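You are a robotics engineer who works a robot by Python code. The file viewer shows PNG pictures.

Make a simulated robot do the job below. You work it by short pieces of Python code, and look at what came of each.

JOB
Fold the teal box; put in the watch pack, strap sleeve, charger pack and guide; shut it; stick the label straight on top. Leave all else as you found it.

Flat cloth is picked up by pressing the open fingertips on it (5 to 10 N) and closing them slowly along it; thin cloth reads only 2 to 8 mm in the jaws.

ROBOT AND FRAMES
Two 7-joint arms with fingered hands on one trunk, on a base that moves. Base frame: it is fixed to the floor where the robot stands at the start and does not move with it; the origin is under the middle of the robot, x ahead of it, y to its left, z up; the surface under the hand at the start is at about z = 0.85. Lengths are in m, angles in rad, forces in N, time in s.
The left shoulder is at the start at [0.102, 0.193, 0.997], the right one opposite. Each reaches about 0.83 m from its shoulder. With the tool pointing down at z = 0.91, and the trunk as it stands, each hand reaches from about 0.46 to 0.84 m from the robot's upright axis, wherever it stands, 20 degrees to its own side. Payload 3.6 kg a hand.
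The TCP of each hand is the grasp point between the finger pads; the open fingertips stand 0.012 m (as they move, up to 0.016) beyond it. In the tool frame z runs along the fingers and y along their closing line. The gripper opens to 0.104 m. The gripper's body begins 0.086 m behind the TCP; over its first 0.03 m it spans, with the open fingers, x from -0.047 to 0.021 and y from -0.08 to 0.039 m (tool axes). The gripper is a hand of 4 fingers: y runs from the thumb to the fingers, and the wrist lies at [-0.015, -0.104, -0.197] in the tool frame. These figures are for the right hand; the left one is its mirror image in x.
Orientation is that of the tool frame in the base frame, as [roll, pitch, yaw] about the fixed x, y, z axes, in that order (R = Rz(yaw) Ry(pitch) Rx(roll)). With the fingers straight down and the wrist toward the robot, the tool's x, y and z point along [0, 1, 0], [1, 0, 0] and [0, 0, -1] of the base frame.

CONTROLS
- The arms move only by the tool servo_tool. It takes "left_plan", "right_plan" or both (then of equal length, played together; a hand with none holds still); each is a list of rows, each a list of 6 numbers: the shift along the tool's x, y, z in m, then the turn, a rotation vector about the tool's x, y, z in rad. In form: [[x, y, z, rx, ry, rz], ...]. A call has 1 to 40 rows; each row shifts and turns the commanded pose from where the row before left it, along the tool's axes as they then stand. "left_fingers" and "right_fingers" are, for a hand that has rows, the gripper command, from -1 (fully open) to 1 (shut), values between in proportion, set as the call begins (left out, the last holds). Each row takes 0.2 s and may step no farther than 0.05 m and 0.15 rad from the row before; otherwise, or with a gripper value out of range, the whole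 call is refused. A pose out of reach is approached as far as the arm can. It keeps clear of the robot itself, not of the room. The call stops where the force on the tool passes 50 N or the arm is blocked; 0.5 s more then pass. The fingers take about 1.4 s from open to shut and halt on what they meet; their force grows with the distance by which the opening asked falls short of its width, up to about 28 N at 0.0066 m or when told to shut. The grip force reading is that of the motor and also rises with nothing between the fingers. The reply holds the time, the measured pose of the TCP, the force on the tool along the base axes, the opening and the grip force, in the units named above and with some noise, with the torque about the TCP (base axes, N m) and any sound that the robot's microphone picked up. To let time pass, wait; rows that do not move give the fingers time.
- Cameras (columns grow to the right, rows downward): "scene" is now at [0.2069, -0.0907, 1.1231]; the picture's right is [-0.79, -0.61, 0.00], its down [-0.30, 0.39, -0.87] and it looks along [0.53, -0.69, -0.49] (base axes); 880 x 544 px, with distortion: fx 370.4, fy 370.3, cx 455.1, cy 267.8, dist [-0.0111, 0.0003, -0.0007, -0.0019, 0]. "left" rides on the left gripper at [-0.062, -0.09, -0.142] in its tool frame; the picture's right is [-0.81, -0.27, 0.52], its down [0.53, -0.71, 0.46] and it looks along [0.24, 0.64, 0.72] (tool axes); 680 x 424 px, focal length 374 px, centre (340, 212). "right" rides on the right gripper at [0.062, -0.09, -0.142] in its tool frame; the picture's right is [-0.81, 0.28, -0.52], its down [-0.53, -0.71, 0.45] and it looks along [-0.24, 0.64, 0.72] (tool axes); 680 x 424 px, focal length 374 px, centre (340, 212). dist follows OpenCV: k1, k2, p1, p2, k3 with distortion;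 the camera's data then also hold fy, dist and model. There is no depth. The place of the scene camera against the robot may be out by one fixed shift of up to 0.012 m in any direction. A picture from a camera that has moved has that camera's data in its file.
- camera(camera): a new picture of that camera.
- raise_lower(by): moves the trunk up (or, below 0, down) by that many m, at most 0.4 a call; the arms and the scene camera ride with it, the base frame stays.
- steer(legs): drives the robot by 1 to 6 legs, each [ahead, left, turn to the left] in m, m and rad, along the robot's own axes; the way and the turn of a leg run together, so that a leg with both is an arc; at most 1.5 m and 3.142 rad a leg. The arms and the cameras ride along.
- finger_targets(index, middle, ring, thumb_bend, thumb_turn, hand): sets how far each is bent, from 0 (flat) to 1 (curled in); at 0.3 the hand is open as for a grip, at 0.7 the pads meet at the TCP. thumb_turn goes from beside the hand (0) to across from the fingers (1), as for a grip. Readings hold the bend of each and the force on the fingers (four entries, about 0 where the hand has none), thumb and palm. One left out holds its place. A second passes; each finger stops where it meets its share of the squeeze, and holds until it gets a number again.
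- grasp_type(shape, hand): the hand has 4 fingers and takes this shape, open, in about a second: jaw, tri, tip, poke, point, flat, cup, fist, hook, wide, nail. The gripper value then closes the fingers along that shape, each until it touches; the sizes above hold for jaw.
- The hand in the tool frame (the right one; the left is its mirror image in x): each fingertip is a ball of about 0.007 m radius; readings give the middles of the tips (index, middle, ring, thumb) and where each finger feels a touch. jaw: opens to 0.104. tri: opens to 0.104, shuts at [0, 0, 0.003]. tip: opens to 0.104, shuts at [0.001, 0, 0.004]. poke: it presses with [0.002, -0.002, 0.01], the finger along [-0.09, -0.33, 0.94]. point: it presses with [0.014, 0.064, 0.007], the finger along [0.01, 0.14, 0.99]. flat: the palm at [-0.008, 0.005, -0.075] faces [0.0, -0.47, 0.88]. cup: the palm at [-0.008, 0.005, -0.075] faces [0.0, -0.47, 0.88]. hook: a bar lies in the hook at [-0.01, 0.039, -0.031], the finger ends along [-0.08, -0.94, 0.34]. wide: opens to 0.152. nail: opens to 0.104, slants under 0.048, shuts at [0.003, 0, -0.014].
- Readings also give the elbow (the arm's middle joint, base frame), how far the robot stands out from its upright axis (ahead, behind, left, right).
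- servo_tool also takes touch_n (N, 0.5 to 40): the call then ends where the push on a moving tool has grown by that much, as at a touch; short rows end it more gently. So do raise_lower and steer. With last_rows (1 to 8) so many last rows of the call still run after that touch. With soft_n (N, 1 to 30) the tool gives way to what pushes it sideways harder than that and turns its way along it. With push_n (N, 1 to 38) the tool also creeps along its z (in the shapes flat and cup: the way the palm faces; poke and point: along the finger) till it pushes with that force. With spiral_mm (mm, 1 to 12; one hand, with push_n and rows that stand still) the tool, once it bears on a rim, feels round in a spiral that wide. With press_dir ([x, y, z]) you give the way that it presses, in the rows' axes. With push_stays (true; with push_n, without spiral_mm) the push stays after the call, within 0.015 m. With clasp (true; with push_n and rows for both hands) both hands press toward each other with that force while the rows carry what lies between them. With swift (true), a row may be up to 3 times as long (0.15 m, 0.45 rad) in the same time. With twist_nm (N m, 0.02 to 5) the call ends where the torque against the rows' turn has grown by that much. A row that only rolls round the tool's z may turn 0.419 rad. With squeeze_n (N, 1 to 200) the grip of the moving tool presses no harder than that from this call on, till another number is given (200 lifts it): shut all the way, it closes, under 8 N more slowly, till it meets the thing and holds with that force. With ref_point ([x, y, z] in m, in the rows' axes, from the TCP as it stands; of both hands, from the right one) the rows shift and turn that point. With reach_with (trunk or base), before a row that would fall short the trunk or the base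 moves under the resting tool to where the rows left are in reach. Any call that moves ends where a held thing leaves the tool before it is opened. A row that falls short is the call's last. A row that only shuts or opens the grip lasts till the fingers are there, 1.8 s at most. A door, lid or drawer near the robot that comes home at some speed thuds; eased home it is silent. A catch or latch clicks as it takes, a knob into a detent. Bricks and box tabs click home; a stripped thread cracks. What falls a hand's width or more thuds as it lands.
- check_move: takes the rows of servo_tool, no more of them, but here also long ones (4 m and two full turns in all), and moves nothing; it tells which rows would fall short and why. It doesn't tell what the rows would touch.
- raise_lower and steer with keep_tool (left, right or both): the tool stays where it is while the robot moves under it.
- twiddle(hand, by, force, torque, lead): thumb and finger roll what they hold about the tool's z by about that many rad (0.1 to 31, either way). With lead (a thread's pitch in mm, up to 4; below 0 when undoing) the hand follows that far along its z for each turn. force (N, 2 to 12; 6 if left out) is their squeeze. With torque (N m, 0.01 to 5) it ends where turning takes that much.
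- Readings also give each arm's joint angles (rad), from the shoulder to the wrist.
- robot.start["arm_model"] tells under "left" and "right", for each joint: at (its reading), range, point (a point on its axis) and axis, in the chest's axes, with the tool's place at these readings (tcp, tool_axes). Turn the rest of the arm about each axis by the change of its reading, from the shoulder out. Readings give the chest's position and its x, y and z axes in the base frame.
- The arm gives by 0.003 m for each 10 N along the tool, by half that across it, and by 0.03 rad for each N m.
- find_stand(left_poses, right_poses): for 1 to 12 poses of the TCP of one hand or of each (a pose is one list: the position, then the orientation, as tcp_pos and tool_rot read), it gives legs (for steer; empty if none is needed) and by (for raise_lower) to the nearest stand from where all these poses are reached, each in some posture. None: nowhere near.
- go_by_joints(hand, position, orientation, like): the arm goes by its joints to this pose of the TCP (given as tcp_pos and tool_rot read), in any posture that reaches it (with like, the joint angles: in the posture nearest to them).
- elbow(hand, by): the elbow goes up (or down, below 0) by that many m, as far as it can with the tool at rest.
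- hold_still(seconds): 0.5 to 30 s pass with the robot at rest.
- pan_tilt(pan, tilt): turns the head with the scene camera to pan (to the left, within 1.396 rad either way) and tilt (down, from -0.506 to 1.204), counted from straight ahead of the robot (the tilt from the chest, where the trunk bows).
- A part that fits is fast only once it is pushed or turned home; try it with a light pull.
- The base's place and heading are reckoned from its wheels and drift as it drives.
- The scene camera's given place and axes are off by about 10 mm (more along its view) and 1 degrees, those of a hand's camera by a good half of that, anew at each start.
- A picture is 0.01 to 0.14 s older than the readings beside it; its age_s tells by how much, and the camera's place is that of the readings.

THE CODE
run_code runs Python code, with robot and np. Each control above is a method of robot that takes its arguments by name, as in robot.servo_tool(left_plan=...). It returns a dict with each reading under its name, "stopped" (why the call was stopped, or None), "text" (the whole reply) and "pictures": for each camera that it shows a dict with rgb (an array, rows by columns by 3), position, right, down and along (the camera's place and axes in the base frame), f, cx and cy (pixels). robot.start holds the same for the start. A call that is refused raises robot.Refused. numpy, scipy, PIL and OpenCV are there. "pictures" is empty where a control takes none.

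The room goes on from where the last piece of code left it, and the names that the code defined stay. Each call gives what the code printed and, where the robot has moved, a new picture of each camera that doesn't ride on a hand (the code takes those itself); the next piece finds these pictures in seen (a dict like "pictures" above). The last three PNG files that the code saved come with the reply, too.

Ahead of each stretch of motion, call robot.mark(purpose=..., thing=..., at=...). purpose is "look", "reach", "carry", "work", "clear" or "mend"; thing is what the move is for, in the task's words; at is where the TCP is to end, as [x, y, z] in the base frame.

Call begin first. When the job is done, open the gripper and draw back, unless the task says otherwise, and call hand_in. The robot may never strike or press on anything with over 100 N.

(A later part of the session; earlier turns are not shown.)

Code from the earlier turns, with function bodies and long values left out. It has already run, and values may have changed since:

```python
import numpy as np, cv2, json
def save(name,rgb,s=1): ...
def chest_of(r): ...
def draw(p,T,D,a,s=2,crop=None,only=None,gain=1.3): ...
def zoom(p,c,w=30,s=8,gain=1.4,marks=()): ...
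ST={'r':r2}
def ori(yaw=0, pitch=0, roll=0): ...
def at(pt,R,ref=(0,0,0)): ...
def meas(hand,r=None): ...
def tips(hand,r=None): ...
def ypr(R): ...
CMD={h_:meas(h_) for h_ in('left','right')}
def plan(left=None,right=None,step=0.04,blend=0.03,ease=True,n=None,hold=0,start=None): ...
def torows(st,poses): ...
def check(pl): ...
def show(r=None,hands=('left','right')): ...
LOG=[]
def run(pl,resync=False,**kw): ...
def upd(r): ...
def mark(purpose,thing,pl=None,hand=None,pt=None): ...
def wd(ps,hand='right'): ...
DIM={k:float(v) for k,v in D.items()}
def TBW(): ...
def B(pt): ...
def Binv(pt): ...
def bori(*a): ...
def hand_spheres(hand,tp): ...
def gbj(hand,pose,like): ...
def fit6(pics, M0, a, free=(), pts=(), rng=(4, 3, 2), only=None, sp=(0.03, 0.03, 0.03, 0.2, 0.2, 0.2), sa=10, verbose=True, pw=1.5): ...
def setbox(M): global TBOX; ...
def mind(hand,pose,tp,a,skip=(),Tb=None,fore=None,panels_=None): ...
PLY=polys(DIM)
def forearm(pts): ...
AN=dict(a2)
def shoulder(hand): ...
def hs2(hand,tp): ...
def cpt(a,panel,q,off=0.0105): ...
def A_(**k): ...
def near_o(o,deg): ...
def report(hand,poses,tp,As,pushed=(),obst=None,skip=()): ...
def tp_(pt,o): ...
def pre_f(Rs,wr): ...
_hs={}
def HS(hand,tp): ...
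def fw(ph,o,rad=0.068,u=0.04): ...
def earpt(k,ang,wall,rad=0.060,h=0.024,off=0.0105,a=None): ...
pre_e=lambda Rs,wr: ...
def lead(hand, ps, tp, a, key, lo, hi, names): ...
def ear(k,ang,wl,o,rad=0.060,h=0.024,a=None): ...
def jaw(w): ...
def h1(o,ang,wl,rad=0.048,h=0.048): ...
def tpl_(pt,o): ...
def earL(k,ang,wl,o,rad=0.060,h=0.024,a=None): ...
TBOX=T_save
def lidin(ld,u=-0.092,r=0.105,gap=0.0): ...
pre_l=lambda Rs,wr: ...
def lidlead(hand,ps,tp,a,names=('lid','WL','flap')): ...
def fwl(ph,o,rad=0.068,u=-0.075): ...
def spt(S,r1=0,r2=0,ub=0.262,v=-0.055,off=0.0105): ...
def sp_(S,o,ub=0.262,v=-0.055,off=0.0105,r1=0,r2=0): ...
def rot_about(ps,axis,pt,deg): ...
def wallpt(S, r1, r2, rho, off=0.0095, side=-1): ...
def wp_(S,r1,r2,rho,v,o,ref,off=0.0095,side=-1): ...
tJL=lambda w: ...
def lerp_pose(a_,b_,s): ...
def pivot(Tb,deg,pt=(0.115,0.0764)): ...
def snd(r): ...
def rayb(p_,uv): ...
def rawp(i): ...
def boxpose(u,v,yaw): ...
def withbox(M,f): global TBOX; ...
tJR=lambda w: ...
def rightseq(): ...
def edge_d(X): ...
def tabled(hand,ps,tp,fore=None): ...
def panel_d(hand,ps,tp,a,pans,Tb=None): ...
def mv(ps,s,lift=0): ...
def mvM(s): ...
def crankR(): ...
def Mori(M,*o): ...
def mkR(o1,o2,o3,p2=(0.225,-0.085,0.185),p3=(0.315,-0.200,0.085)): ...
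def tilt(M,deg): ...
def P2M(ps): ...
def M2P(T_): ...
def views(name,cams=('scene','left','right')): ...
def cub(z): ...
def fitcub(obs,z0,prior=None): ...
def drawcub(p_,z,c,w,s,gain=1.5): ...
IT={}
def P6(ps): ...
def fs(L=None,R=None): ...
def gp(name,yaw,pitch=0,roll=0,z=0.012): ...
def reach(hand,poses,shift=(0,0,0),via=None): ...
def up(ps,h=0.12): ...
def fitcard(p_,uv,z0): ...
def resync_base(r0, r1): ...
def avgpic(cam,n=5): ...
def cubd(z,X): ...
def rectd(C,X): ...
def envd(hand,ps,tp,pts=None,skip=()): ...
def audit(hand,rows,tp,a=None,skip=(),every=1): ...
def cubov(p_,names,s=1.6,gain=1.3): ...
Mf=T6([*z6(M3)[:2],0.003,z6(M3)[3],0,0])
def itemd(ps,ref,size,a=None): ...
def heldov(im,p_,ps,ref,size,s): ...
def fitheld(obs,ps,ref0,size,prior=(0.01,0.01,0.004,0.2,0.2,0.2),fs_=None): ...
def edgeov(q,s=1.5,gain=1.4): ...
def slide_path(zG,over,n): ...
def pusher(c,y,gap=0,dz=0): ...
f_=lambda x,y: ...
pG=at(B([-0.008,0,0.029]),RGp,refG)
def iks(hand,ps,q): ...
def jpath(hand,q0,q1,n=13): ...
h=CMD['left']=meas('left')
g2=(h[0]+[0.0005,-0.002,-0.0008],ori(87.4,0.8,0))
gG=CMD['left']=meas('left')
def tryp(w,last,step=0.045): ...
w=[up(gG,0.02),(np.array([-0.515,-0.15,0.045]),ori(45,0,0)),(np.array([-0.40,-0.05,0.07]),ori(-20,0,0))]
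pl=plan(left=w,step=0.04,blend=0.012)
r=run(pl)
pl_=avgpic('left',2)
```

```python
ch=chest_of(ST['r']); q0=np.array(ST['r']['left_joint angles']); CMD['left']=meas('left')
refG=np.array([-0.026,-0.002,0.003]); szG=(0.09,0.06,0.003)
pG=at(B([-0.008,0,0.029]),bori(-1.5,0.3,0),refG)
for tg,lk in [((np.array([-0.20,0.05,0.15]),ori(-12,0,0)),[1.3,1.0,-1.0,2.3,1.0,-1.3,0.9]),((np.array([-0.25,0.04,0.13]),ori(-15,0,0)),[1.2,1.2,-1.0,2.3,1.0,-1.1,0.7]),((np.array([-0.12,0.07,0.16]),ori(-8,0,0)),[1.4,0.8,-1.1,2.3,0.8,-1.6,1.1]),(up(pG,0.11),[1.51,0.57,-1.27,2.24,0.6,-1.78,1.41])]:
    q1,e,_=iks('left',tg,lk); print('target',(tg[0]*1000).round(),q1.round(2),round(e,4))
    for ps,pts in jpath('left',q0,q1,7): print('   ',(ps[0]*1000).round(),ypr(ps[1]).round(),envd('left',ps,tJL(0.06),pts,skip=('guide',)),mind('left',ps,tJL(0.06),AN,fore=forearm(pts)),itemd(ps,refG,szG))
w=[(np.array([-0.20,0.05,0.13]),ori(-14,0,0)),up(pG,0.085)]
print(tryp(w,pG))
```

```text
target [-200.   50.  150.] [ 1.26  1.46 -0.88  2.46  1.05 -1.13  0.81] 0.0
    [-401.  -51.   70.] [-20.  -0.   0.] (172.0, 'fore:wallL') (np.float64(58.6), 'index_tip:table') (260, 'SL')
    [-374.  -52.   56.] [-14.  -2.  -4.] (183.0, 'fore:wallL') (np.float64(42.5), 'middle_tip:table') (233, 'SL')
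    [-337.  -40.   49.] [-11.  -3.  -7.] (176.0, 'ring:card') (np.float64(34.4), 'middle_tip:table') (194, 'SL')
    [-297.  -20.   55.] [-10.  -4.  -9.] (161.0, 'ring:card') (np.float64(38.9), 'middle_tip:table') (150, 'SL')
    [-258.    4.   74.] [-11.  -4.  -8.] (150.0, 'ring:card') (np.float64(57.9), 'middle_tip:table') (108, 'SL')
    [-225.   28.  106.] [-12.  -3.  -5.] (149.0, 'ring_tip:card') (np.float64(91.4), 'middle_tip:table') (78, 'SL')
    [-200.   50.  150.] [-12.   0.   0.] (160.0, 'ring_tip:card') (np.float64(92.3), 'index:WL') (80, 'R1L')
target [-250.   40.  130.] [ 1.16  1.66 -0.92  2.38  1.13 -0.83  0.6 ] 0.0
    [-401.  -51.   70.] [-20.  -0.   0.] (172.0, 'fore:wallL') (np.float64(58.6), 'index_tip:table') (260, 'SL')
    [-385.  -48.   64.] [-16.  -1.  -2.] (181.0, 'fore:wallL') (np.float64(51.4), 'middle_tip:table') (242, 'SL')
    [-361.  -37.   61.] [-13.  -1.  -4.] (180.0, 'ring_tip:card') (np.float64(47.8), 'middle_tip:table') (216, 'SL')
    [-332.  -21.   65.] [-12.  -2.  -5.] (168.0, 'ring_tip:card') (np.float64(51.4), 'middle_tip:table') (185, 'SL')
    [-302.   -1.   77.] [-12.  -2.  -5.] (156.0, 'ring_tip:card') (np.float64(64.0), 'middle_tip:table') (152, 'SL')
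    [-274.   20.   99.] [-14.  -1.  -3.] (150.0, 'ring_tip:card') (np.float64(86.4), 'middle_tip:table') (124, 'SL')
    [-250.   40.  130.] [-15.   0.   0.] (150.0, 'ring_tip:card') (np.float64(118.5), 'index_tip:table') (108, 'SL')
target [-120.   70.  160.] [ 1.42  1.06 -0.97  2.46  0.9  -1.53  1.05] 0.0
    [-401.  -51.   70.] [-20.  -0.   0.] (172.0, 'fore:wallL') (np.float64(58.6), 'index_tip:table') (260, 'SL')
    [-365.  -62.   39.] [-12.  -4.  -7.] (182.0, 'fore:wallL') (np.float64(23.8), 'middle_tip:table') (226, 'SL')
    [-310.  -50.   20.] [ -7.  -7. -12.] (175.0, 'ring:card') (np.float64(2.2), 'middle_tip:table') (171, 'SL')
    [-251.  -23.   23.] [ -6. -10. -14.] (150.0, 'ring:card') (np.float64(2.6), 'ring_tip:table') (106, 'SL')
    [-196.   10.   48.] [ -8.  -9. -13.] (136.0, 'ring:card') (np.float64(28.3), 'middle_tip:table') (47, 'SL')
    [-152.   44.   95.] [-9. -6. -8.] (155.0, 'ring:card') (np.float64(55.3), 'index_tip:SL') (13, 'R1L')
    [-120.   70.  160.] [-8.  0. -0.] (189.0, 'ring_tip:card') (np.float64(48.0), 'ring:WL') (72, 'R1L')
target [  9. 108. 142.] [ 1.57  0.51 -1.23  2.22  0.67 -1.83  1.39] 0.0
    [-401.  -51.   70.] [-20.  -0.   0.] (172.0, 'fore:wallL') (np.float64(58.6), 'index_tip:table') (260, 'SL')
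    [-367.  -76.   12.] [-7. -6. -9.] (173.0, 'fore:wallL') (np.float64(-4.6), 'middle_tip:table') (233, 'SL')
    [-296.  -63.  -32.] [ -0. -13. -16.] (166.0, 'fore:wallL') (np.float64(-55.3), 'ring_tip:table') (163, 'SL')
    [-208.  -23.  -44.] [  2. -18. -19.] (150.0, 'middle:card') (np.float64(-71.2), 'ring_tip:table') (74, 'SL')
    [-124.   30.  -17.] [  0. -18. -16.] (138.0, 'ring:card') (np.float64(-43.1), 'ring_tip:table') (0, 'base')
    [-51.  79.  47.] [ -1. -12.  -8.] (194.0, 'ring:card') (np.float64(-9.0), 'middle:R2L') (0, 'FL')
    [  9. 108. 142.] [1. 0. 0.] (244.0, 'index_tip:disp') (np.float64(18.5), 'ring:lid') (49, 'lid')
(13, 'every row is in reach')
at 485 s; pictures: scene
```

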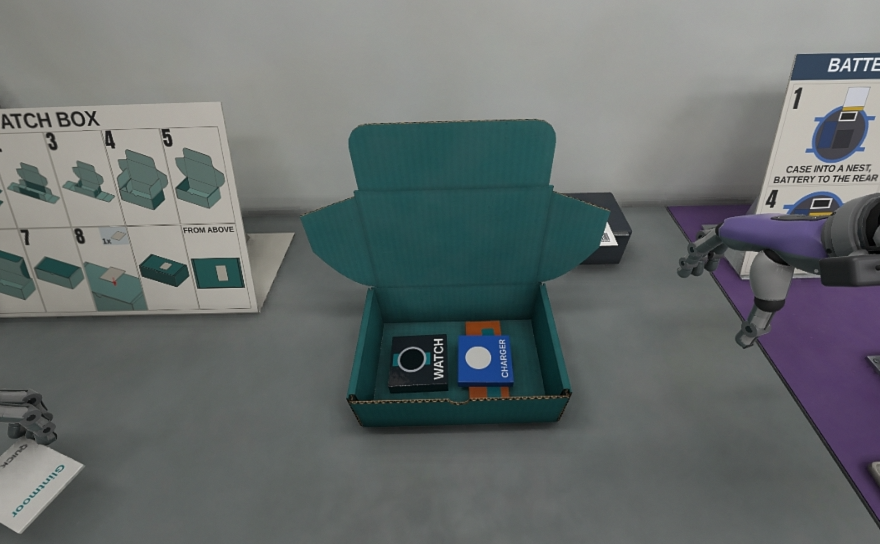

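```python
r=gbj('left',(np.array([-0.25,0.04,0.13]),ori(-15,0,0)),[1.16,1.6,-0.92,2.38,1.13,-0.88,0.6]); show(hands=('left',)); snd(r)
w=[(np.array([-0.10,0.085,0.135]),ori(-6,0,0)),up(pG,0.08)]
pl=plan(left=w,step=0.04); check({'left':pl['left']+[pG]})
print([(mind('left',x,tJL(0.06),AN)[0],itemd(x,refG,szG)) for x in pl['left']+[pG]])
```

```text
t 488.8 stopped: None {'left_touch': [[-0.0072, 0.0271, 0.0039], [0.0108, 0.0261, 0.0041], None, [0.0001, -0.033, 0.0032]]}
  left tcp [-249.    39.5  130.3] cmd err [0. 0. 0.] ypr [-14.8   0.3  -0.2] F [0.  0.  0.3] gap 0.0535 ff [4.8, 3.8, 0.0, 0.0, 8.7, 0.0] bend [0.51, 0.51, 0.56, 0.48, 1.0]
     tips [[-234.8, 69.1, 127.0], [-251.7, 72.1, 126.7], [-267.9, 70.9, 128.8], [-258.9, 3.6, 126.8]] elbow [-451. -293.  389.] q [ 1.03  1.68 -0.8   2.38  1.14 -0.8   0.61]
left 10 every row is in reach | left fingertips at the last pose, as now bent (base frame): [[0.494, -0.519, 0.877], [0.51, -0.514, 0.877], [0.524, -0.504, 0.88], [0.482, -0.45, 0.877]]
[(np.float64(118.8), (97, 'SL')), (np.float64(97.2), (76, 'SL')), (np.float64(71.1), (52, 'R1L')), (np.float64(48.3), (46, 'R1L')), (np.float64(33.6), (46, 'R1L')), (np.float64(27.6), (40, 'R1L')), (np.float64(22.2), (37, 'R1L')), (np.float64(18.5), (49, 'lid')), (np.float64(16.9), (47, 'lid')), (np.float64(13.4), (24, 'base'))]
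at 489 s; pictures: scene
```

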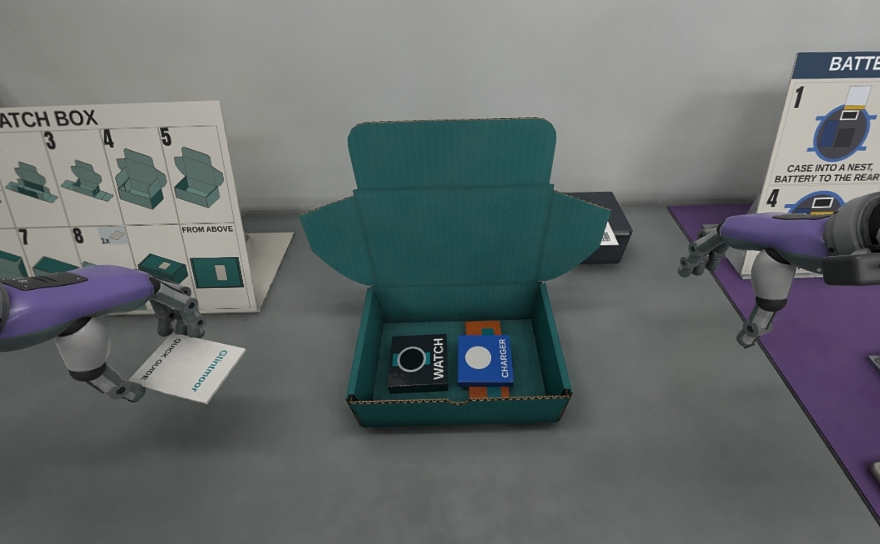

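```python
pG=at(B([-0.008,-0.002,0.0315]),bori(-1.5,0.3,0),refG)
w=[(np.array([-0.10,0.085,0.135]),ori(-6,0,0)),up(pG,0.085),up(pG,0.012)]
pl=plan(left=w,step=0.038,blend=0.015); check(pl)
print(min(mind('left',x,tJL(0.06),AN)[0] for x in pl['left']))
r=run(pl); show(hands=('left',)); snd(r)
CMD['left']=meas('left')
r=run(plan(left=[pG],n=3)); show(hands=('left',))
if np.linalg.norm(r['left_ft_force'])<10 and not r['stopped']:
    mark('clear','guide',pt=pG[0]+[0,0,0.09])
    r=upd(robot.servo_tool(left_plan=[[0]*6],left_fingers=1-2*0.074/0.104)); show(hands=('left',)); snd(r)
pl_=avgpic('left',2); save('a.png',draw(pl_,TBOX,DIM,AN,s=1.6))
```

```text
left 11 every row is in reach | left fingertips at the last pose, as now bent (base frame): [[0.494, -0.517, 0.891], [0.51, -0.512, 0.891], [0.524, -0.502, 0.894], [0.481, -0.448, 0.892]]
15.6
t 491.7 stopped: None {'left_touch': [[-0.0054, 0.0277, 0.0036], [0.0103, 0.0262, 0.0042], None, [0.0009, -0.0334, 0.0033]], "left joints allow a turn about the tool's z of": [4.189, -1.571]}
  left tcp [  8.4 104.9  43.4] cmd err [-0.5 -1.1 -3.1] ypr [1.  0.  0.4] F [ 0.3 -0.5  0.4] gap 0.0531 ff [4.4, 5.0, 0.0, 0.1, 9.4, 0.1] bend [0.51, 0.52, 0.56, 0.48, 1.0]
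     tips [[12.6, 137.9, 39.0], [-2.5, 135.7, 39.7], [-18.4, 129.9, 42.1], [8.6, 67.6, 40.1]] elbow [-276.  -76.  180.] q [ 1.25  0.51 -1.23  2.14  0.35 -1.69  1.28]
t 492.6 stopped: None {'left_touch': [[-0.0056, 0.0268, 0.0037], [0.0099, 0.0264, 0.0044], None, [-0.0005, -0.0325, 0.0033]], "left joints allow a turn about the tool's z of": [4.189, -0.524]}
  left tcp [ 10.  106.3  35.2] cmd err [1.1 0.3 0.7] ypr [ 1.2  0.4 -0.2] F [ 0.   0.5 -0.3] gap 0.0536 ff [4.3, 4.8, 0.1, 0.0, 9.2, 0.0] bend [0.51, 0.52, 0.56, 0.48, 1.0]
     tips [[14.2, 139.3, 31.1], [-1.0, 137.1, 31.6], [-16.9, 131.2, 33.8], [10.4, 69.0, 31.6]] elbow [-279.  -79.  175.] q [ 1.24  0.51 -1.24  2.13  0.32 -1.66  1.28]
t 493.8 stopped: None {'left_mean force': [-0.34, -0.33, 0.1], 'right_mean force': [-0.35, -0.01, -0.08], "left joints allow a turn about the tool's z of": [4.189, -0.524]}
  left tcp [ 10.1 106.3  35.3] cmd err [1.2 0.2 0.8] ypr [ 1.2  0.4 -0.2] F [ 0.6 -0.5  0.3] gap 0.0742 ff [0.0, 0.1, 0.1, 0.1, 0.0, 0.1] bend [0.42, 0.42, 0.42, 0.42, 0.99]
     tips [[15.7, 150.0, 31.7], [-2.0, 150.3, 31.9], [-17.7, 149.5, 35.0], [10.4, 60.2, 32.0]] elbow [-279.  -79.  175.] q [ 1.24  0.51 -1.24  2.13  0.32 -1.66  1.28]
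at 494 s; pictures: scene, a.png
```

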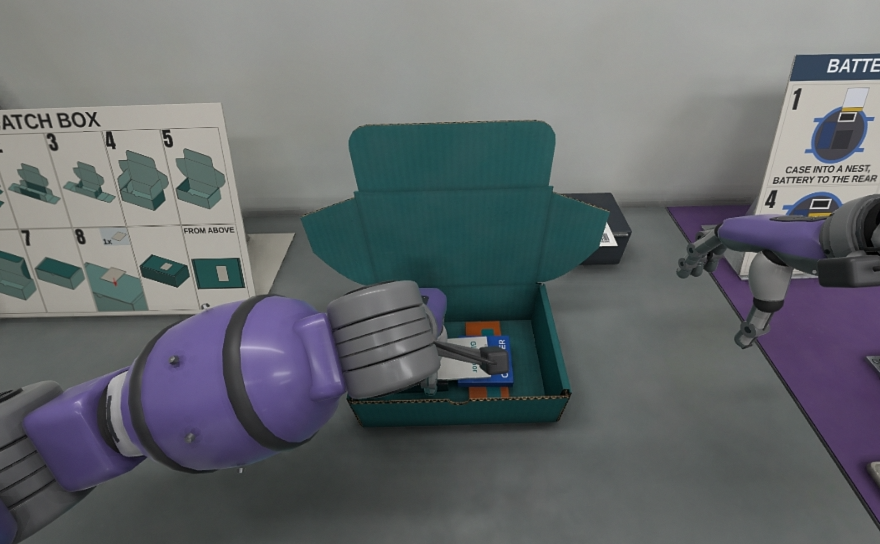

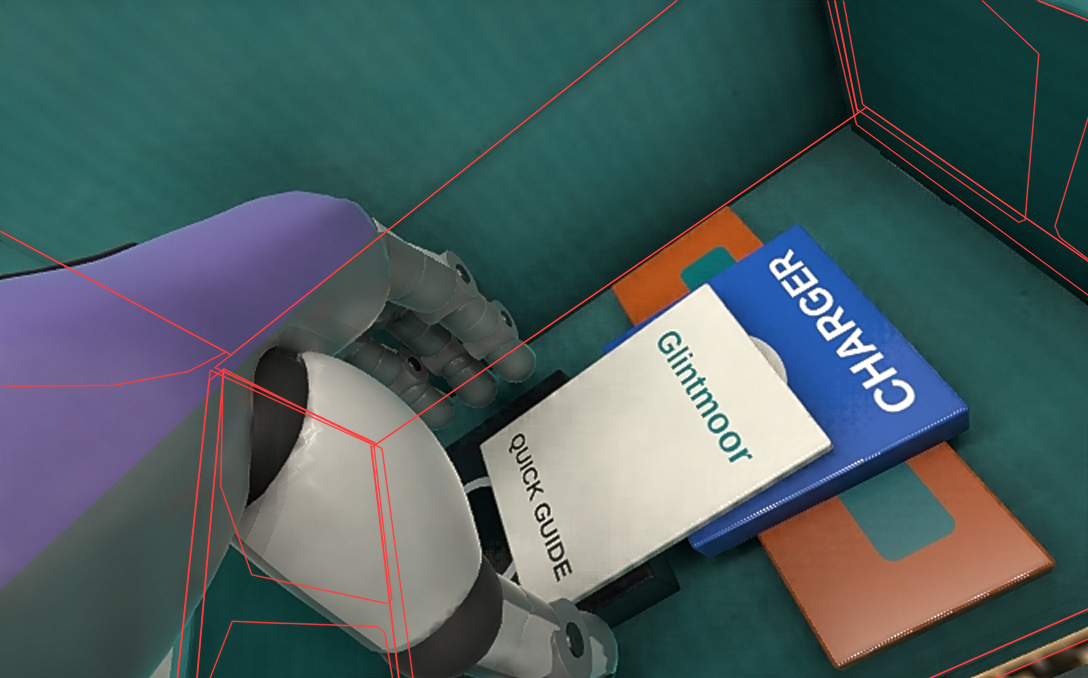

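```python
IT.pop('guide',None)
print({k:v for k,v in DIM.items()}); print(PLY['WR']); print(PLY['flap']); print(PLY['lid']); print(PLY['F']); print(PLY['R1R'])
shs={}
for i,x in enumerate(LOG):
    for h_ in ('left','right'):
        shs.setdefault((h_,x.get(h_+'_shape')),[]).append(i)
print({k:(v[0],v[-1],len(v)) for k,v in shs.items()})
```

```text
{'A': 118.34558025269911, 'B': 76.39278911675929, 'H': 78.01913661147613, 'Ae': 114.998773064361, 'E': 187.36145893987015, 'Hs': 77.53435842474529, 'Rg': 7.534358424745296, 'Hi': 75.57300825158654, 'Al': 106.81017320578235, 'Ld': 149.52750937303736, 'Wg': 175.6476768126055, 'Af': 102.31751587241467, 'Fl': 72.2102578262357, 'Bi0': 73.5244827961585, 'Bi1': 70.52462268283928, 'So': 78.5, 'sl': 111.80817750098613}
[(106.81017320578235, 156.41192572823542), (121.81017320578235, 159.41192572823542), (141.81017320578235, 172.41192572823542), (159.81017320578235, 193.41192572823542), (175.6476768126055, 217.41192572823542), (175.6476768126055, 271.9394351012728), (106.81017320578235, 296.9394351012728)]
[(-102.31751587241467, 303.9394351012728), (102.31751587241467, 303.9394351012728), (102.31751587241467, 358.1496929275085), (97.31751587241467, 371.1496929275085), (84.31751587241467, 376.1496929275085), (-84.31751587241467, 376.1496929275085), (-97.31751587241467, 371.1496929275085), (-102.31751587241467, 358.1496929275085)]
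[(-106.81017320578235, 154.41192572823542), (106.81017320578235, 154.41192572823542), (106.81017320578235, 303.9394351012728), (-106.81017320578235, 303.9394351012728)]
[(-114.998773064361, -76.39278911675929), (-114.998773064361, -154.41192572823542), (114.998773064361, -154.41192572823542), (114.998773064361, -76.39278911675929)]
[(195.8799386774444, -73.5244827961585), (203.4142971021897, -73.5244827961585), (203.4142971021897, 73.5244827961585), (195.8799386774444, 73.5244827961585)]
{('left', 'jaw'): (0, 156, 86), ('right', 'jaw'): (0, 156, 80), ('right', 'nail'): (4, 60, 57), ('left', 'nail'): (27, 79, 53), ('right', 'fingers'): (61, 63, 3), ('right', 'point'): (64, 80, 17), ('left', 'point'): (80, 97, 18)}
at 494 s; pictures: none, as the robot has not moved
```

```python
h=CMD['left']=meas('left'); CMD['right']=meas('right')
pl=plan(left=[up(h,0.08),(h[0]+[-0.05,-0.005,0.105],ori(0,0,0))],step=0.035,blend=0.02); check(pl)
print([mind('left',x,tJL(0.074),AN) for x in pl['left']])
mark('clear','guide',pl)
r=run(pl); show(hands=('left',)); r0=r
mark('reach','teal box',pt=meas('left')[0]+[0.01,-0.2,0])
r=upd(robot.steer(legs=[[-0.2,0,0]])); resync_base(r0,r); show(); snd(r); print(r['robot x, y, heading'])
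ps_=avgpic('scene',3); save('a.png',draw(ps_,TBOX,DIM,AN,s=2.5)[200:950,700:1600])
```

```text
left 5 every row is in reach | left fingertips at the last pose, as now bent (base frame): [[0.543, -0.513, 0.987], [0.56, -0.509, 0.987], [0.575, -0.505, 0.99], [0.527, -0.425, 0.988]]
[(np.float64(12.3), 'ring:lid'), (np.float64(14.0), 'ring:lid'), (np.float64(16.0), 'ring:lid'), (np.float64(17.9), 'ring:lid'), (np.float64(18.8), 'ring:WL')]
t 495.3 stopped: None {"left joints allow a turn about the tool's z of": [4.189, -1.571]}
  left tcp [-40.2 102.3 140.3] cmd err [-0.3  1.   0. ] ypr [-0.2 -0.1  0.1] F [ 1.4 -0.   0.1] gap 0.0745 ff [0.0, 0.1, 0.0, 0.0, 0.1, 0.1] bend [0.42, 0.42, 0.41, 0.41, 0.99]
     tips [[-33.5, 145.8, 136.2], [-51.2, 146.6, 136.5], [-66.8, 147.1, 139.1], [-41.0, 56.2, 137.5]] elbow [-316.  -69.  226.] q [ 1.38  0.64 -1.02  2.31  0.64 -1.82  1.19]
t 497.2 stopped: None {}
  left tcp [-33.4 -99.3 140.4] cmd err [ 2.4 -1.7  0.1] ypr [ 0.2 -0.1  0.1] F [ 0.6 -0.2 -0.6] gap 0.0745 ff [0.1, 0.0, 0.0, 0.0, 0.0, 0.0] bend [0.42, 0.42, 0.41, 0.41, 0.99]
     tips [[-26.9, -55.6, 136.3], [-44.6, -55.0, 136.7], [-60.2, -54.5, 139.3], [-33.8, -145.4, 137.6]] elbow [-305. -272.  228.] q [ 1.38  0.64 -1.02  2.31  0.64 -1.82  1.19]
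  right tcp [336.5 -77.7 131.5] cmd err [ 1.8 -0.8  1.2] ypr [10.5 -0.1  0.3] F [-0.8  0.7  0.2] gap 0.0848 ff [0.0, 0.0, 0.0, 0.0, 0.0, 0.0] bend [0.38, 0.38, 0.38, 0.38, 0.99]
     tips [[322.2, -30.4, 127.9], [338.1, -26.9, 126.8], [353.9, -23.1, 131.5], [345.6, -127.3, 128.1]] elbow [ 555. -395.  309.] q [ 0.84  1.38 -0.47  2.24  1.02 -1.13  0.69]
[0.2788, 0.1218, -1.271]
at 497 s; pictures: scene, a.png
```

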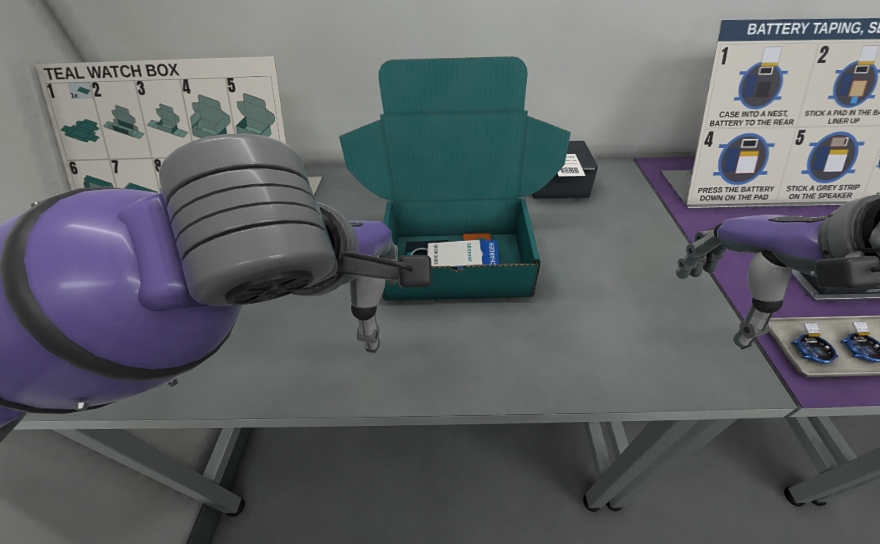

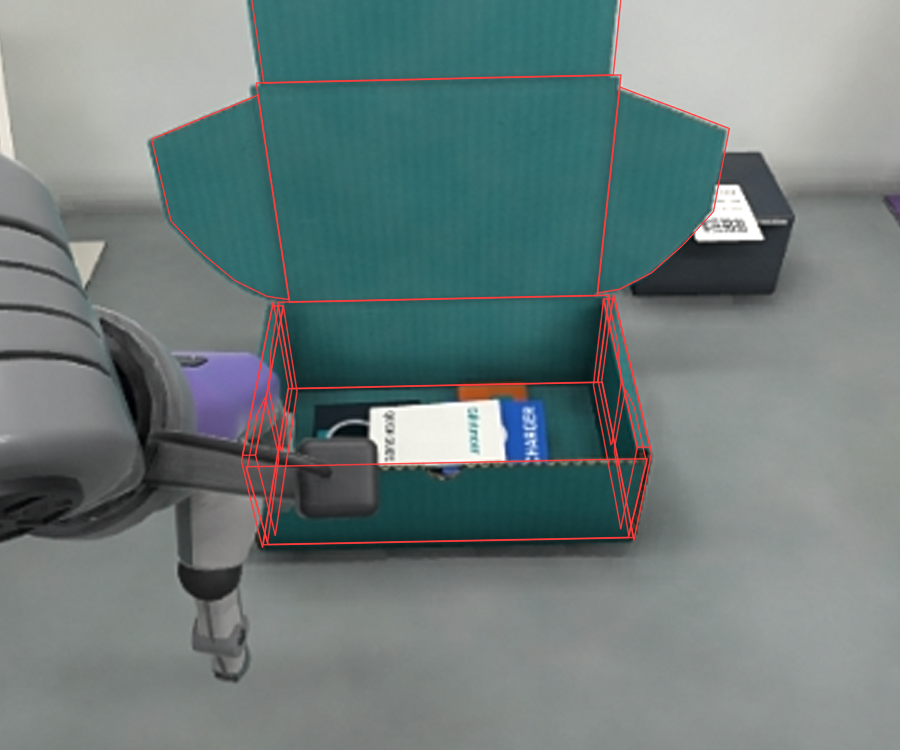

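```python
r=upd(robot.grasp_type(shape='flat',hand='left')); r=upd(robot.grasp_type(shape='flat',hand='right')); show(); snd(r)
for h_ in ('left','right'):
    p_,R=meas(h_); T_=(tips(h_)-p_)@R; print(h_,(T_*1000).round(1).tolist()); 
    nP=np.array([0,-0.47,0.88]); nP/=np.linalg.norm(nP); eF=np.cross(nP,[1,0,0]); print(' along',((T_-[0,0.005,-0.075])@eF*1000).round(1),'normal',((T_-[0,0.005,-0.075])@nP*1000).round(1))
pl_=avgpic('left',2); pr_=avgpic('right',2); ps_=avgpic('scene',3)
save('a.png',draw(pl_,TBOX,DIM,AN,s=1.6)); save('b.png',draw(pr_,TBOX,DIM,AN,s=1.6)); save('c.png',zoom(ps_,(750,260),w=130,s=4))
```

```text
t 499.0 stopped: None {}
  left tcp [-33.3 -99.2 140.2] cmd err [ 2.6 -1.6 -0.1] ypr [ 0.2 -0.2  0.1] F [0.8 0.3 0.5] gap 0.0962 ff [0.1, 0.0, 0.0, 0.1, 0.0, 0.0] bend [0.0, 0.0, 0.0, 0.7, 0.0]
     tips [[-21.4, -2.9, 163.3], [-44.2, 6.7, 158.7], [-66.5, -2.5, 163.6], [6.3, -42.8, 187.2]] elbow [-305. -272.  228.] q [ 1.38  0.64 -1.02  2.31  0.64 -1.82  1.19]
  right tcp [336.4 -77.6 131.3] cmd err [ 1.7 -0.6  1. ] ypr [10.5 -0.2  0.4] F [-0.   0.3 -0.2] gap 0.0961 ff [0.1, 0.0, 0.0, 0.0, 0.0, 0.0] bend [0.03, 0.02, 0.03, 0.32, 0.13]
     tips [[309.1, 12.5, 153.6], [329.5, 26.7, 148.3], [351.4, 22.2, 151.8], [280.9, -33.8, 176.7]] elbow [ 556. -397.  311.] q [ 0.84  1.38 -0.47  2.24  1.02 -1.13  0.69]
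left [[-12.1, 96.2, -23.5], [10.7, 105.8, -18.9], [33.0, 96.7, -23.7], [-39.6, 56.1, -47.3]]
 along [104.7 115.3 105.1  58.1] normal [2.5 2.  2.  0.4]
right [[10.6, 93.5, -22.6], [-12.1, 103.8, -17.5], [-32.8, 95.3, -21.1], [46.9, 53.0, -45.3]]
 along [102.7 114.2 105.   56.3] normal [4.5 4.2 5.  3.6]
at 499 s; pictures: scene, a.png, b.png, c.png
```

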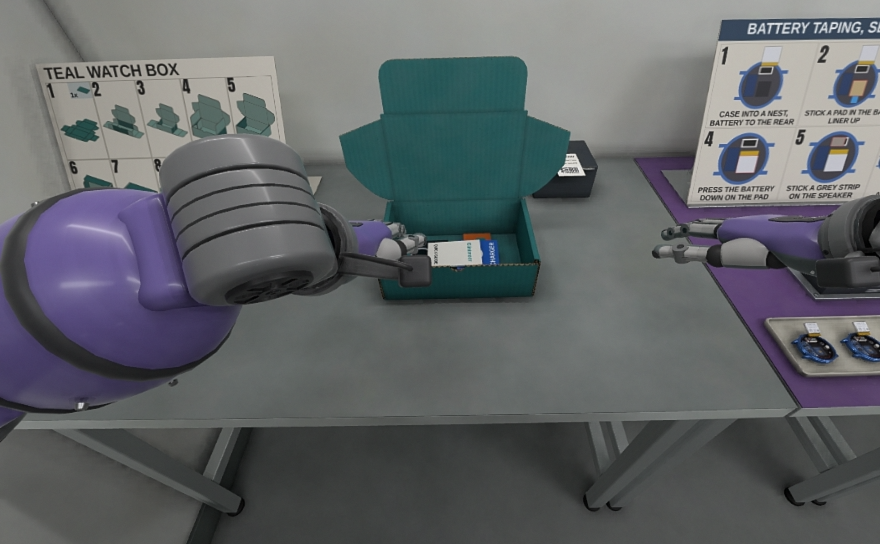

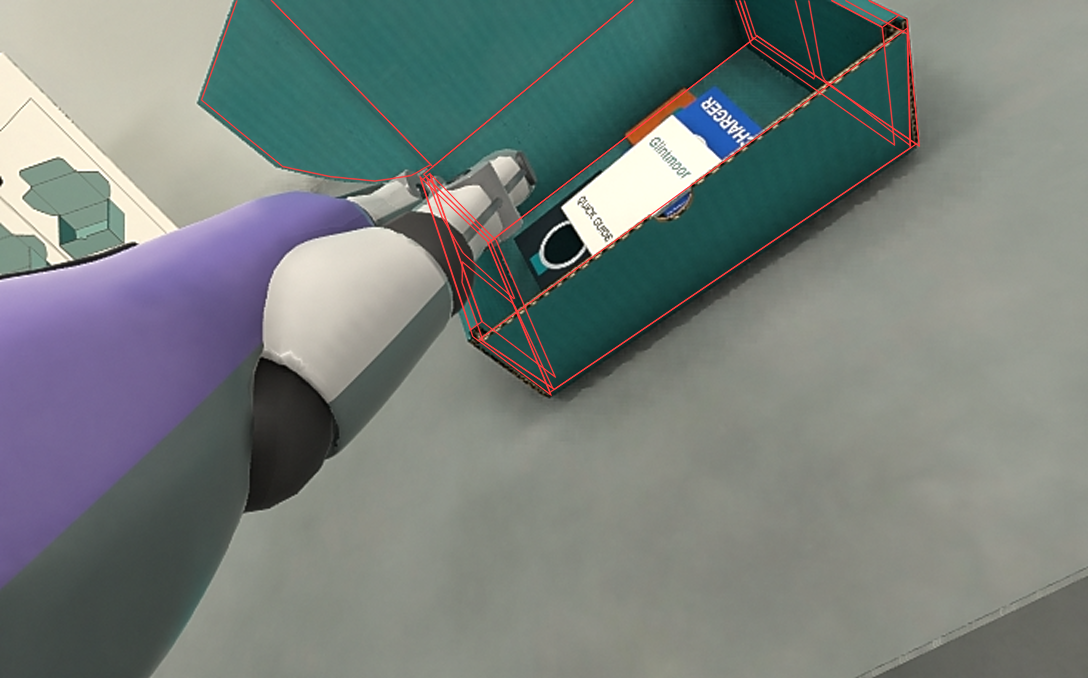

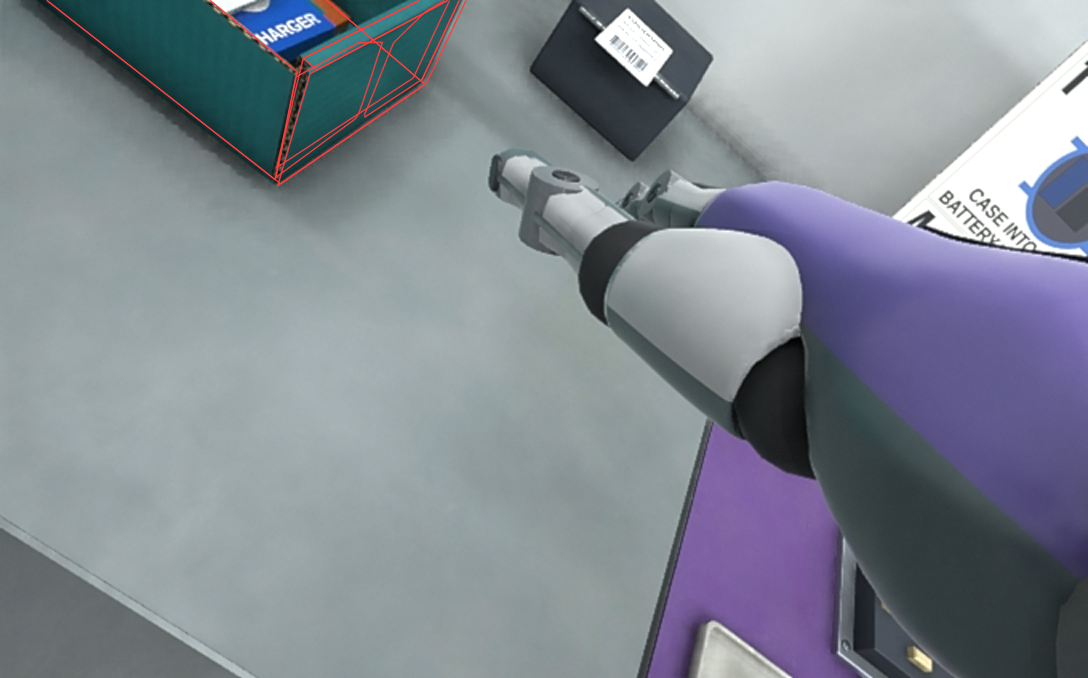

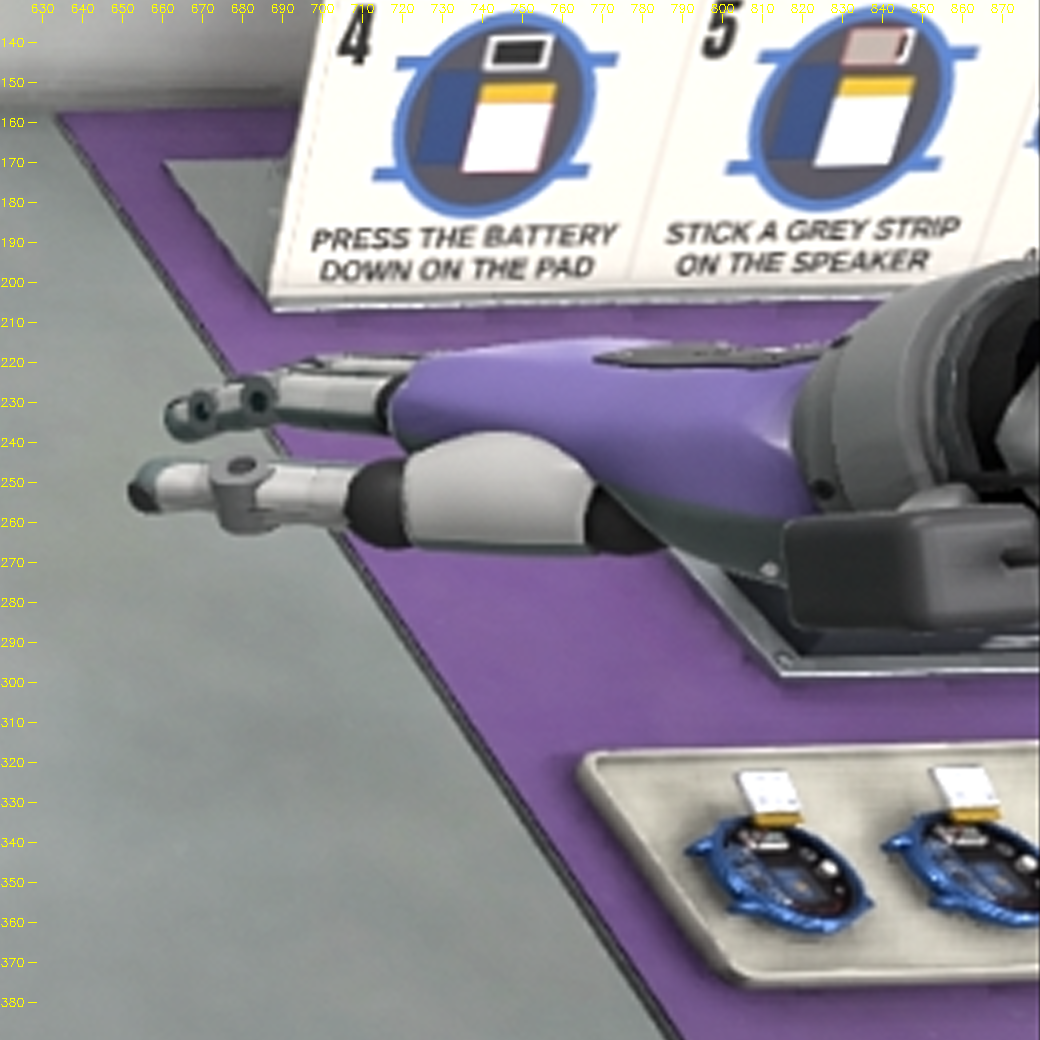

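```python
AN['F']=86
Mf2,a_=fit6([pl_,ps_,pr_],Mf,AN,free=('lid','WL','WR','flap'),rng=(4,3,2),sp=(.01,.01,.002,.05,.005,.005),sa=5)
for nm,p_ in (('l',pl_),('s',ps_),('r',pr_)): print(nm,end=' '); fit6([p_],Mf2,a_,free=(),rng=(3,2),sp=(.01,.01,.001,.05,.003,.003))
tF=np.array([[12.1,96.2,-23.5],[-10.7,105.8,-18.9],[-33,96.7,-23.7],[39.6,56.1,-47.3]])*1e-3; tFL=tF*[-1,1,1]
def _flat(hand):
    tp=tF if hand=='right' else tFL; C,Rr,N=hand_spheres(hand,tp); sx=1 if hand=='right' else -1
    kp=~np.isin(N,['thenar','thumb','thumb_tip']); S=[]
    cm=np.array([5,-29,-94.]); mc=np.array([28,12,-70.]); ip=np.array([38,36,-58.]); t=tF[3]*1000
    for a,b,r0,r1,nm,n in((cm,cm+(mc-cm)*.8,17,16,'thenar',6),(mc,ip,11,10,'thumb',5),(ip,t,10,8,'thumb_tip',5)):
        for s in np.linspace(0,1,n): S.append(((a+(b-a)*s)*[sx,1,1]/1000,(r0+(r1-r0)*s)/1000,nm))
    _hs[(hand,tuple(np.round(np.ravel(tp),4)))]=(np.r_[C[kp],[s[0] for s in S]],np.r_[Rr[kp],[s[1] for s in S]],np.r_[N[kp],[s[2] for s in S]])
_flat('right'); _flat('left')
TP={'right':tF,'left':tFL}
aF=np.radians(41.6); eFt=np.array([0,np.cos(aF),np.sin(aF)]); nFt=np.array([0,-np.sin(aF),np.cos(aF)])
MX=np.diag([-1.,1,1])
def fR(tau,p,roll=0):
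    # right hand, box frame: tau heading to the left, p fingers down, roll 0 = palm inward (thumb up), 90 = palm down
    t,p,ro=np.radians([tau,p,roll]); h=np.array([-np.sin(t),np.cos(t),0]); z=np.array([0,0,1.]); n=np.array([-np.cos(t),-np.sin(t),0])
    ef=h*np.cos(p)-z*np.sin(p); et=h*np.sin(p)+z*np.cos(p)
    et,n=et*np.cos(ro)+n*np.sin(ro),n*np.cos(ro)-et*np.sin(ro)
    return np.c_[et,ef,n]@np.c_[[1,0,0],eFt,nFt].T
def fpose(hand,pt,Rb,ref):
    # pt (box frame, m) and Rb are given for the right side; mirrored for the left hand
    pt=np.array(pt,float); ref=np.array(ref,float)
    if hand=='left': pt=MX@pt; Rb=MX@Rb@MX; ref=MX@ref
    R=TBW()[:3,:3]@Rb; return (B(pt)-R@ref,R)
refE=tF[1]-0.035*eFt+0.008*nFt; refM=tF[1].copy()
C,Rr,N=HS('right',tF)
for nm in ('index','middle','ring'): k=np.isin(N,[nm,nm+'_tip']); print(nm,np.c_[(C[k]-tF[1])@eFt,(C[k]-tF[1])@nFt+Rr[k]].T.round(4)*1000)
```

```text
base at [ 41.3 107.1   1.9] yaw,roll,pitch [ 2.9 -0.   1.1] {'lid': -2.1, 'WL': -1.6, 'WR': 1.6, 'flap': 3.7} n [40, 75, 1] rms 0.53
l base at [ 41.6 107.1   2.2] yaw,roll,pitch [ 3.  -0.   1.1] {} n [41] rms 0.23
s base at [ 41.3 106.8   1.7] yaw,roll,pitch [ 2.8 -0.   1. ] {} n [74] rms 0.42
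r base at [ 41.4 104.8   1.9] yaw,roll,pitch [ 3.6 -0.   1.1] {} n [2] rms 0.27
index [[-93.7 -87.  -80.3 -73.7 -67.  -60.3 -53.7 -47.  -47.  -40.9 -34.7 -28.6 -22.5 -16.4 -10.2]
 [ 13.1  12.4  11.7  10.9  10.2   9.4   8.7   8.    8.    8.4   8.8   9.2   9.6  10.   10.4]]
middle [[-93.4 -86.9 -80.5 -74.  -67.5 -61.  -54.5 -48.  -41.5 -41.5 -34.6 -27.7 -20.8 -13.8  -6.9   0. ]
 [  8.9   8.9   8.9   8.9   8.9   8.9   8.9   9.    9.    9.    8.7   8.5   8.2   8.    7.7   7.5]]
ring [[-95.  -88.9 -82.9 -76.8 -70.7 -64.6 -58.6 -52.5 -46.4 -46.4 -40.4 -34.3 -28.2 -22.1 -16.1 -10. ]
 [ 11.6  10.2   8.7   7.2   5.7   4.2   2.8   1.3  -0.2  -0.2   1.5   3.2   4.9   6.6   8.3  10. ]]
at 499 s; pictures: none, as the robot has not moved
```

```python
Mf=boxpose(0.0414,0.1070,2.9); setbox(Mf); AN.update(lid=-1,WL=-1,WR=1.5,flap=2,Bk=89.5)
def wedge(th,lam,h=0.103,w=0.0688,off=0.003):
    # point on the right wing's outer face (box frame)
    th,lam=np.radians([th,lam]); f=w*np.sin(th)-off*np.cos(th); u=0.1068+w*np.cos(th)+off*np.sin(th)
    return np.array([u,0.0764-h*np.sin(lam)-f*np.cos(lam),0.0805+h*np.cos(lam)-f*np.sin(lam)])
TAU,PIT=23,18
def clap(hand,th,lam=-1.5,out=0,tau=TAU): return fpose(hand,wedge(th,lam)+[out,0,0],fR(tau,PIT),refE)
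def press(hand,th,lam,h=0.094,w=0.038,tau=30,p=PIT): return fpose(hand,wedge(th,lam,h,w,0.0103),fR(tau,p),refM)
for h_ in ('left','right'): CMD[h_]=meas(h_)
W={}
for h_ in ('left','right'):
    pre=clap(h_,0,out=0.016); via=fpose(h_,wedge(0,0)+[0.045,-0.085,0.0],fR(TAU,PIT,20),refE); W[h_]=[via,pre]
pl=plan(left=W['left'],right=W['right'],step=0.04,blend=0.03); print(len(pl['left']))
ext={h_:[clap(h_,t) for t in (0,20,40,60)]+[press(h_,t,-1) for t in (80,100)]+[press(h_,100,l,tau=33,p=PIT-l*0.2) for l in (15,30,45)] for h_ in W}
As=[A_(WL=t,WR=t) for t in (0,20,40,60,80,100)]+[A_(WL=100,WR=100,lid=l) for l in (15,30,45)]
check({h_:pl[h_]+ext[h_] for h_ in W})
for h_ in W:
    print(h_,[mind(h_,x,TP[h_],AN) for x in pl[h_][::2]+pl[h_][-1:]],min(envd(h_,x,TP[h_]) for x in pl[h_]))
    for x,a in zip(ext[h_],As): print('  ',(Binv(x[0]+x[1]@TP[h_][1])*1000).round(),mind(h_,x,TP[h_],a,panels_=('WL','WR')),mind(h_,x,TP[h_],a,panels_=[k for k in PLY if k[0]!='W']),wd([x],h_))
```

```text
15
left 24 every row is in reach | left fingertips at the last pose, as now bent (base frame): [[0.56, -0.438, 0.993], [0.56, -0.445, 0.969], [0.562, -0.432, 0.949], [0.562, -0.397, 1.028]]
right 24 every row is in reach | right fingertips at the last pose, as now bent (base frame): [[0.345, -0.502, 0.991], [0.349, -0.509, 0.968], [0.341, -0.498, 0.948], [0.322, -0.469, 1.034]]
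left [(np.float64(72.2), 'middle_tip:F'), (np.float64(75.3), 'middle_tip:R1L'), (np.float64(84.0), 'middle_tip:R1L'), (np.float64(92.8), 'middle_tip:WL'), (np.float64(70.3), 'middle_tip:WL'), (np.float64(54.0), 'middle_tip:WL'), (np.float64(9.2), 'index_tip:WL'), (np.float64(13.5), 'index_tip:WL'), (np.float64(13.5), 'index_tip:WL')] (129.0, 'ring_tip:card')
   [-170.  116.  173.] (np.float64(-1.0), 'middle_tip:WL') (np.float64(59.6), 'thumb_tip:lid') [0.475]
   [-167.   92.  173.] (np.float64(-1.0), 'middle_tip:WL') (np.float64(51.1), 'index_tip:lid') [0.451]
   [-156.   71.  174.] (np.float64(-1.0), 'middle_tip:WL') (np.float64(41.5), 'index_tip:lid') [0.429]
   [-138.   55.  174.] (np.float64(-1.0), 'middle_tip:WL') (np.float64(32.4), 'middle_tip:lid') [0.412]
   [-124.   42.  175.] (np.float64(-2.4), 'index_tip:WL') (np.float64(33.2), 'middle_tip:lid') [0.414]
   [-110.   39.  175.] (np.float64(-0.4), 'index_tip:WL') (np.float64(33.3), 'middle_tip:lid') [0.41]
   [-110.   14.  161.] (np.float64(-0.5), 'index_tip:WL') (np.float64(32.0), 'index_tip:lid') [0.4]
   [-110.   -5.  142.] (np.float64(-0.7), 'index_tip:WL') (np.float64(26.8), 'index_tip:lid') [0.393]
   [-110.  -18.  119.] (np.float64(-0.9), 'index_tip:WL') (np.float64(7.7), 'ring_tip:R1L') [0.398]
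right [(np.float64(143.9), 'middle_tip:table'), (np.float64(148.3), 'index_tip:SR'), (np.float64(136.8), 'index_tip:WR'), (np.float64(109.8), 'index_tip:WR'), (np.float64(83.2), 'middle_tip:WR'), (np.float64(53.5), 'middle_tip:WR'), (np.float64(9.3), 'index_tip:WR'), (np.float64(14.7), 'middle_tip:WR'), (np.float64(14.7), 'middle_tip:WR')] (95.0, 'ring_tip:label')
   [170. 116. 173.] (np.float64(-1.0), 'middle_tip:WR') (np.float64(59.6), 'thumb_tip:lid') [0.475]
   [167.  92. 173.] (np.float64(-1.0), 'middle_tip:WR') (np.float64(51.1), 'index_tip:lid') [0.451]
   [156.  71. 174.] (np.float64(-1.0), 'middle_tip:WR') (np.float64(41.5), 'index_tip:lid') [0.429]
   [138.  55. 174.] (np.float64(-1.0), 'middle_tip:WR') (np.float64(32.4), 'middle_tip:lid') [0.411]
   [124.  42. 175.] (np.float64(-2.4), 'index_tip:WR') (np.float64(33.2), 'middle_tip:lid') [0.414]
   [110.  39. 175.] (np.float64(-0.4), 'index_tip:WR') (np.float64(33.3), 'middle_tip:lid') [0.409]
   [110.  14. 161.] (np.float64(-0.5), 'index_tip:WR') (np.float64(32.0), 'index_tip:lid') [0.4]
   [110.  -5. 142.] (np.float64(-0.7), 'index_tip:WR') (np.float64(26.8), 'index_tip:lid') [0.393]
   [110. -18. 119.] (np.float64(-0.9), 'index_tip:WR') (np.float64(7.7), 'ring_tip:R1R') [0.398]
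at 499 s; pictures: scene
```

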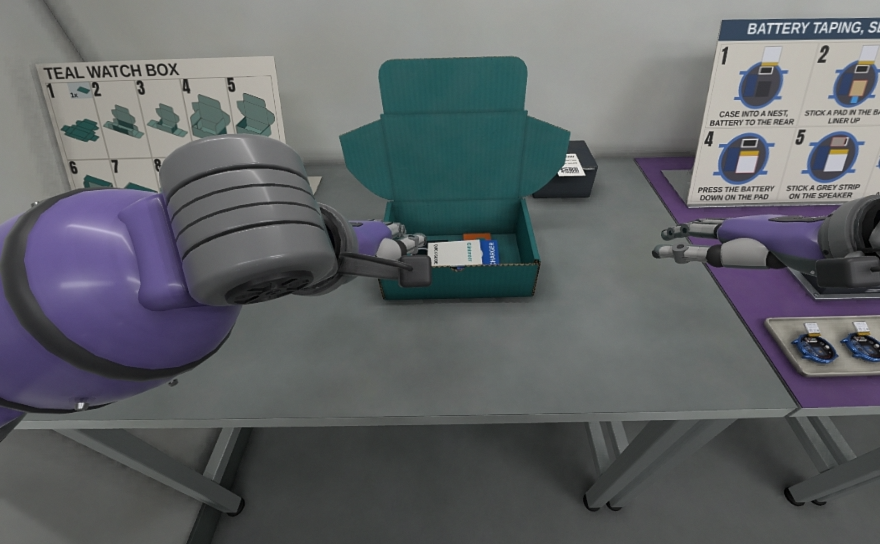

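```python
for h_ in ('left','right'):
    W[h_]=[fpose(h_,wedge(0,0)+[0.055,-0.075,0.0],fR(TAU,PIT,15),refE),fpose(h_,wedge(0,0)+[0.026,0,0.0],fR(TAU,PIT),refE)]
pl=plan(left=W['left'],right=W['right'],step=0.04,blend=0.03); check(pl)
print([min(mind(h_,x,TP[h_],AN) for x in pl[h_]) for h_ in pl])
mark('reach','teal box',pl,'right')
r=run(pl); show(); snd(r)
pl_=avgpic('left',2); pr_=avgpic('right',2); ps_=avgpic('scene',2)
save('a.png',draw(pl_,TBOX,DIM,AN,s=1.6)); save('b.png',draw(pr_,TBOX,DIM,AN,s=1.6)); save('c.png',draw(ps_,TBOX,DIM,AN,s=2.5)[100:850,550:1750])
for h_ in pl: print(h_,(Binv(tips(h_))*1000).round(1).tolist())
```

```text
left 15 every row is in reach | left fingertips at the last pose, as now bent (base frame): [[0.678, -0.542, 1.048], [0.681, -0.546, 1.023], [0.68, -0.529, 1.005], [0.672, -0.507, 1.089]]
right 15 every row is in reach | right fingertips at the last pose, as now bent (base frame): [[0.306, -0.655, 1.046], [0.306, -0.659, 1.022], [0.298, -0.645, 1.004], [0.293, -0.623, 1.094]]
[(np.float64(19.2), 'index_tip:WL'), (np.float64(20.3), 'index_tip:WR')]
t 503.1 stopped: None {"left joints allow a turn about the tool's z of": [0.349, -1.745], "right joints allow a turn about the tool's z of": [1.745, -0.349]}
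  left tcp [-104.5  124.7  204.5] cmd err [-3.1 -0.1  1.1] ypr [ 69.9 -48.2 -71.9] F [-0.8 -0.1  0.9] gap 0.0 ff [0.0, 0.1, 0.1, 0.0, 0.0, 0.0] bend [0.0, 0.0, 0.0, 0.7, 0.0]
     tips [[-162.4, 206.3, 199.0], [-163.5, 209.8, 173.8], [-166.8, 193.5, 155.7], [-165.2, 170.4, 239.0]] elbow [-310. -313.  185.] q [ 1.1   0.63 -0.48  1.51  1.21 -0.68  1.25]
  right tcp [182.9 140.4 202.5] cmd err [ 1.2  1.3 -0.9] ypr [-63.8 -47.7  72.1] F [-1.5  0.4 -0.6] gap 0.0 ff [0.0, 0.0, 0.1, 0.1, 0.0, 0.0] bend [0.0, 0.0, 0.0, 0.7, 0.0]
     tips [[232.1, 226.4, 196.0], [233.7, 231.9, 173.5], [239.5, 217.0, 153.2], [237.9, 193.0, 238.1]] elbow [ 415. -280.  177.] q [ 1.07  0.62 -0.39  1.5   1.23 -0.72  1.18]
left [[-198.5, 109.4, 199.0], [-199.5, 113.0, 173.8], [-203.6, 96.9, 155.7], [-203.1, 73.7, 239.0]]
right [[196.5, 109.6, 196.0], [198.4, 115.0, 173.5], [203.4, 99.8, 153.2], [200.6, 75.9, 238.1]]
at 503 s; pictures: scene, a.png, b.png, c.png
```

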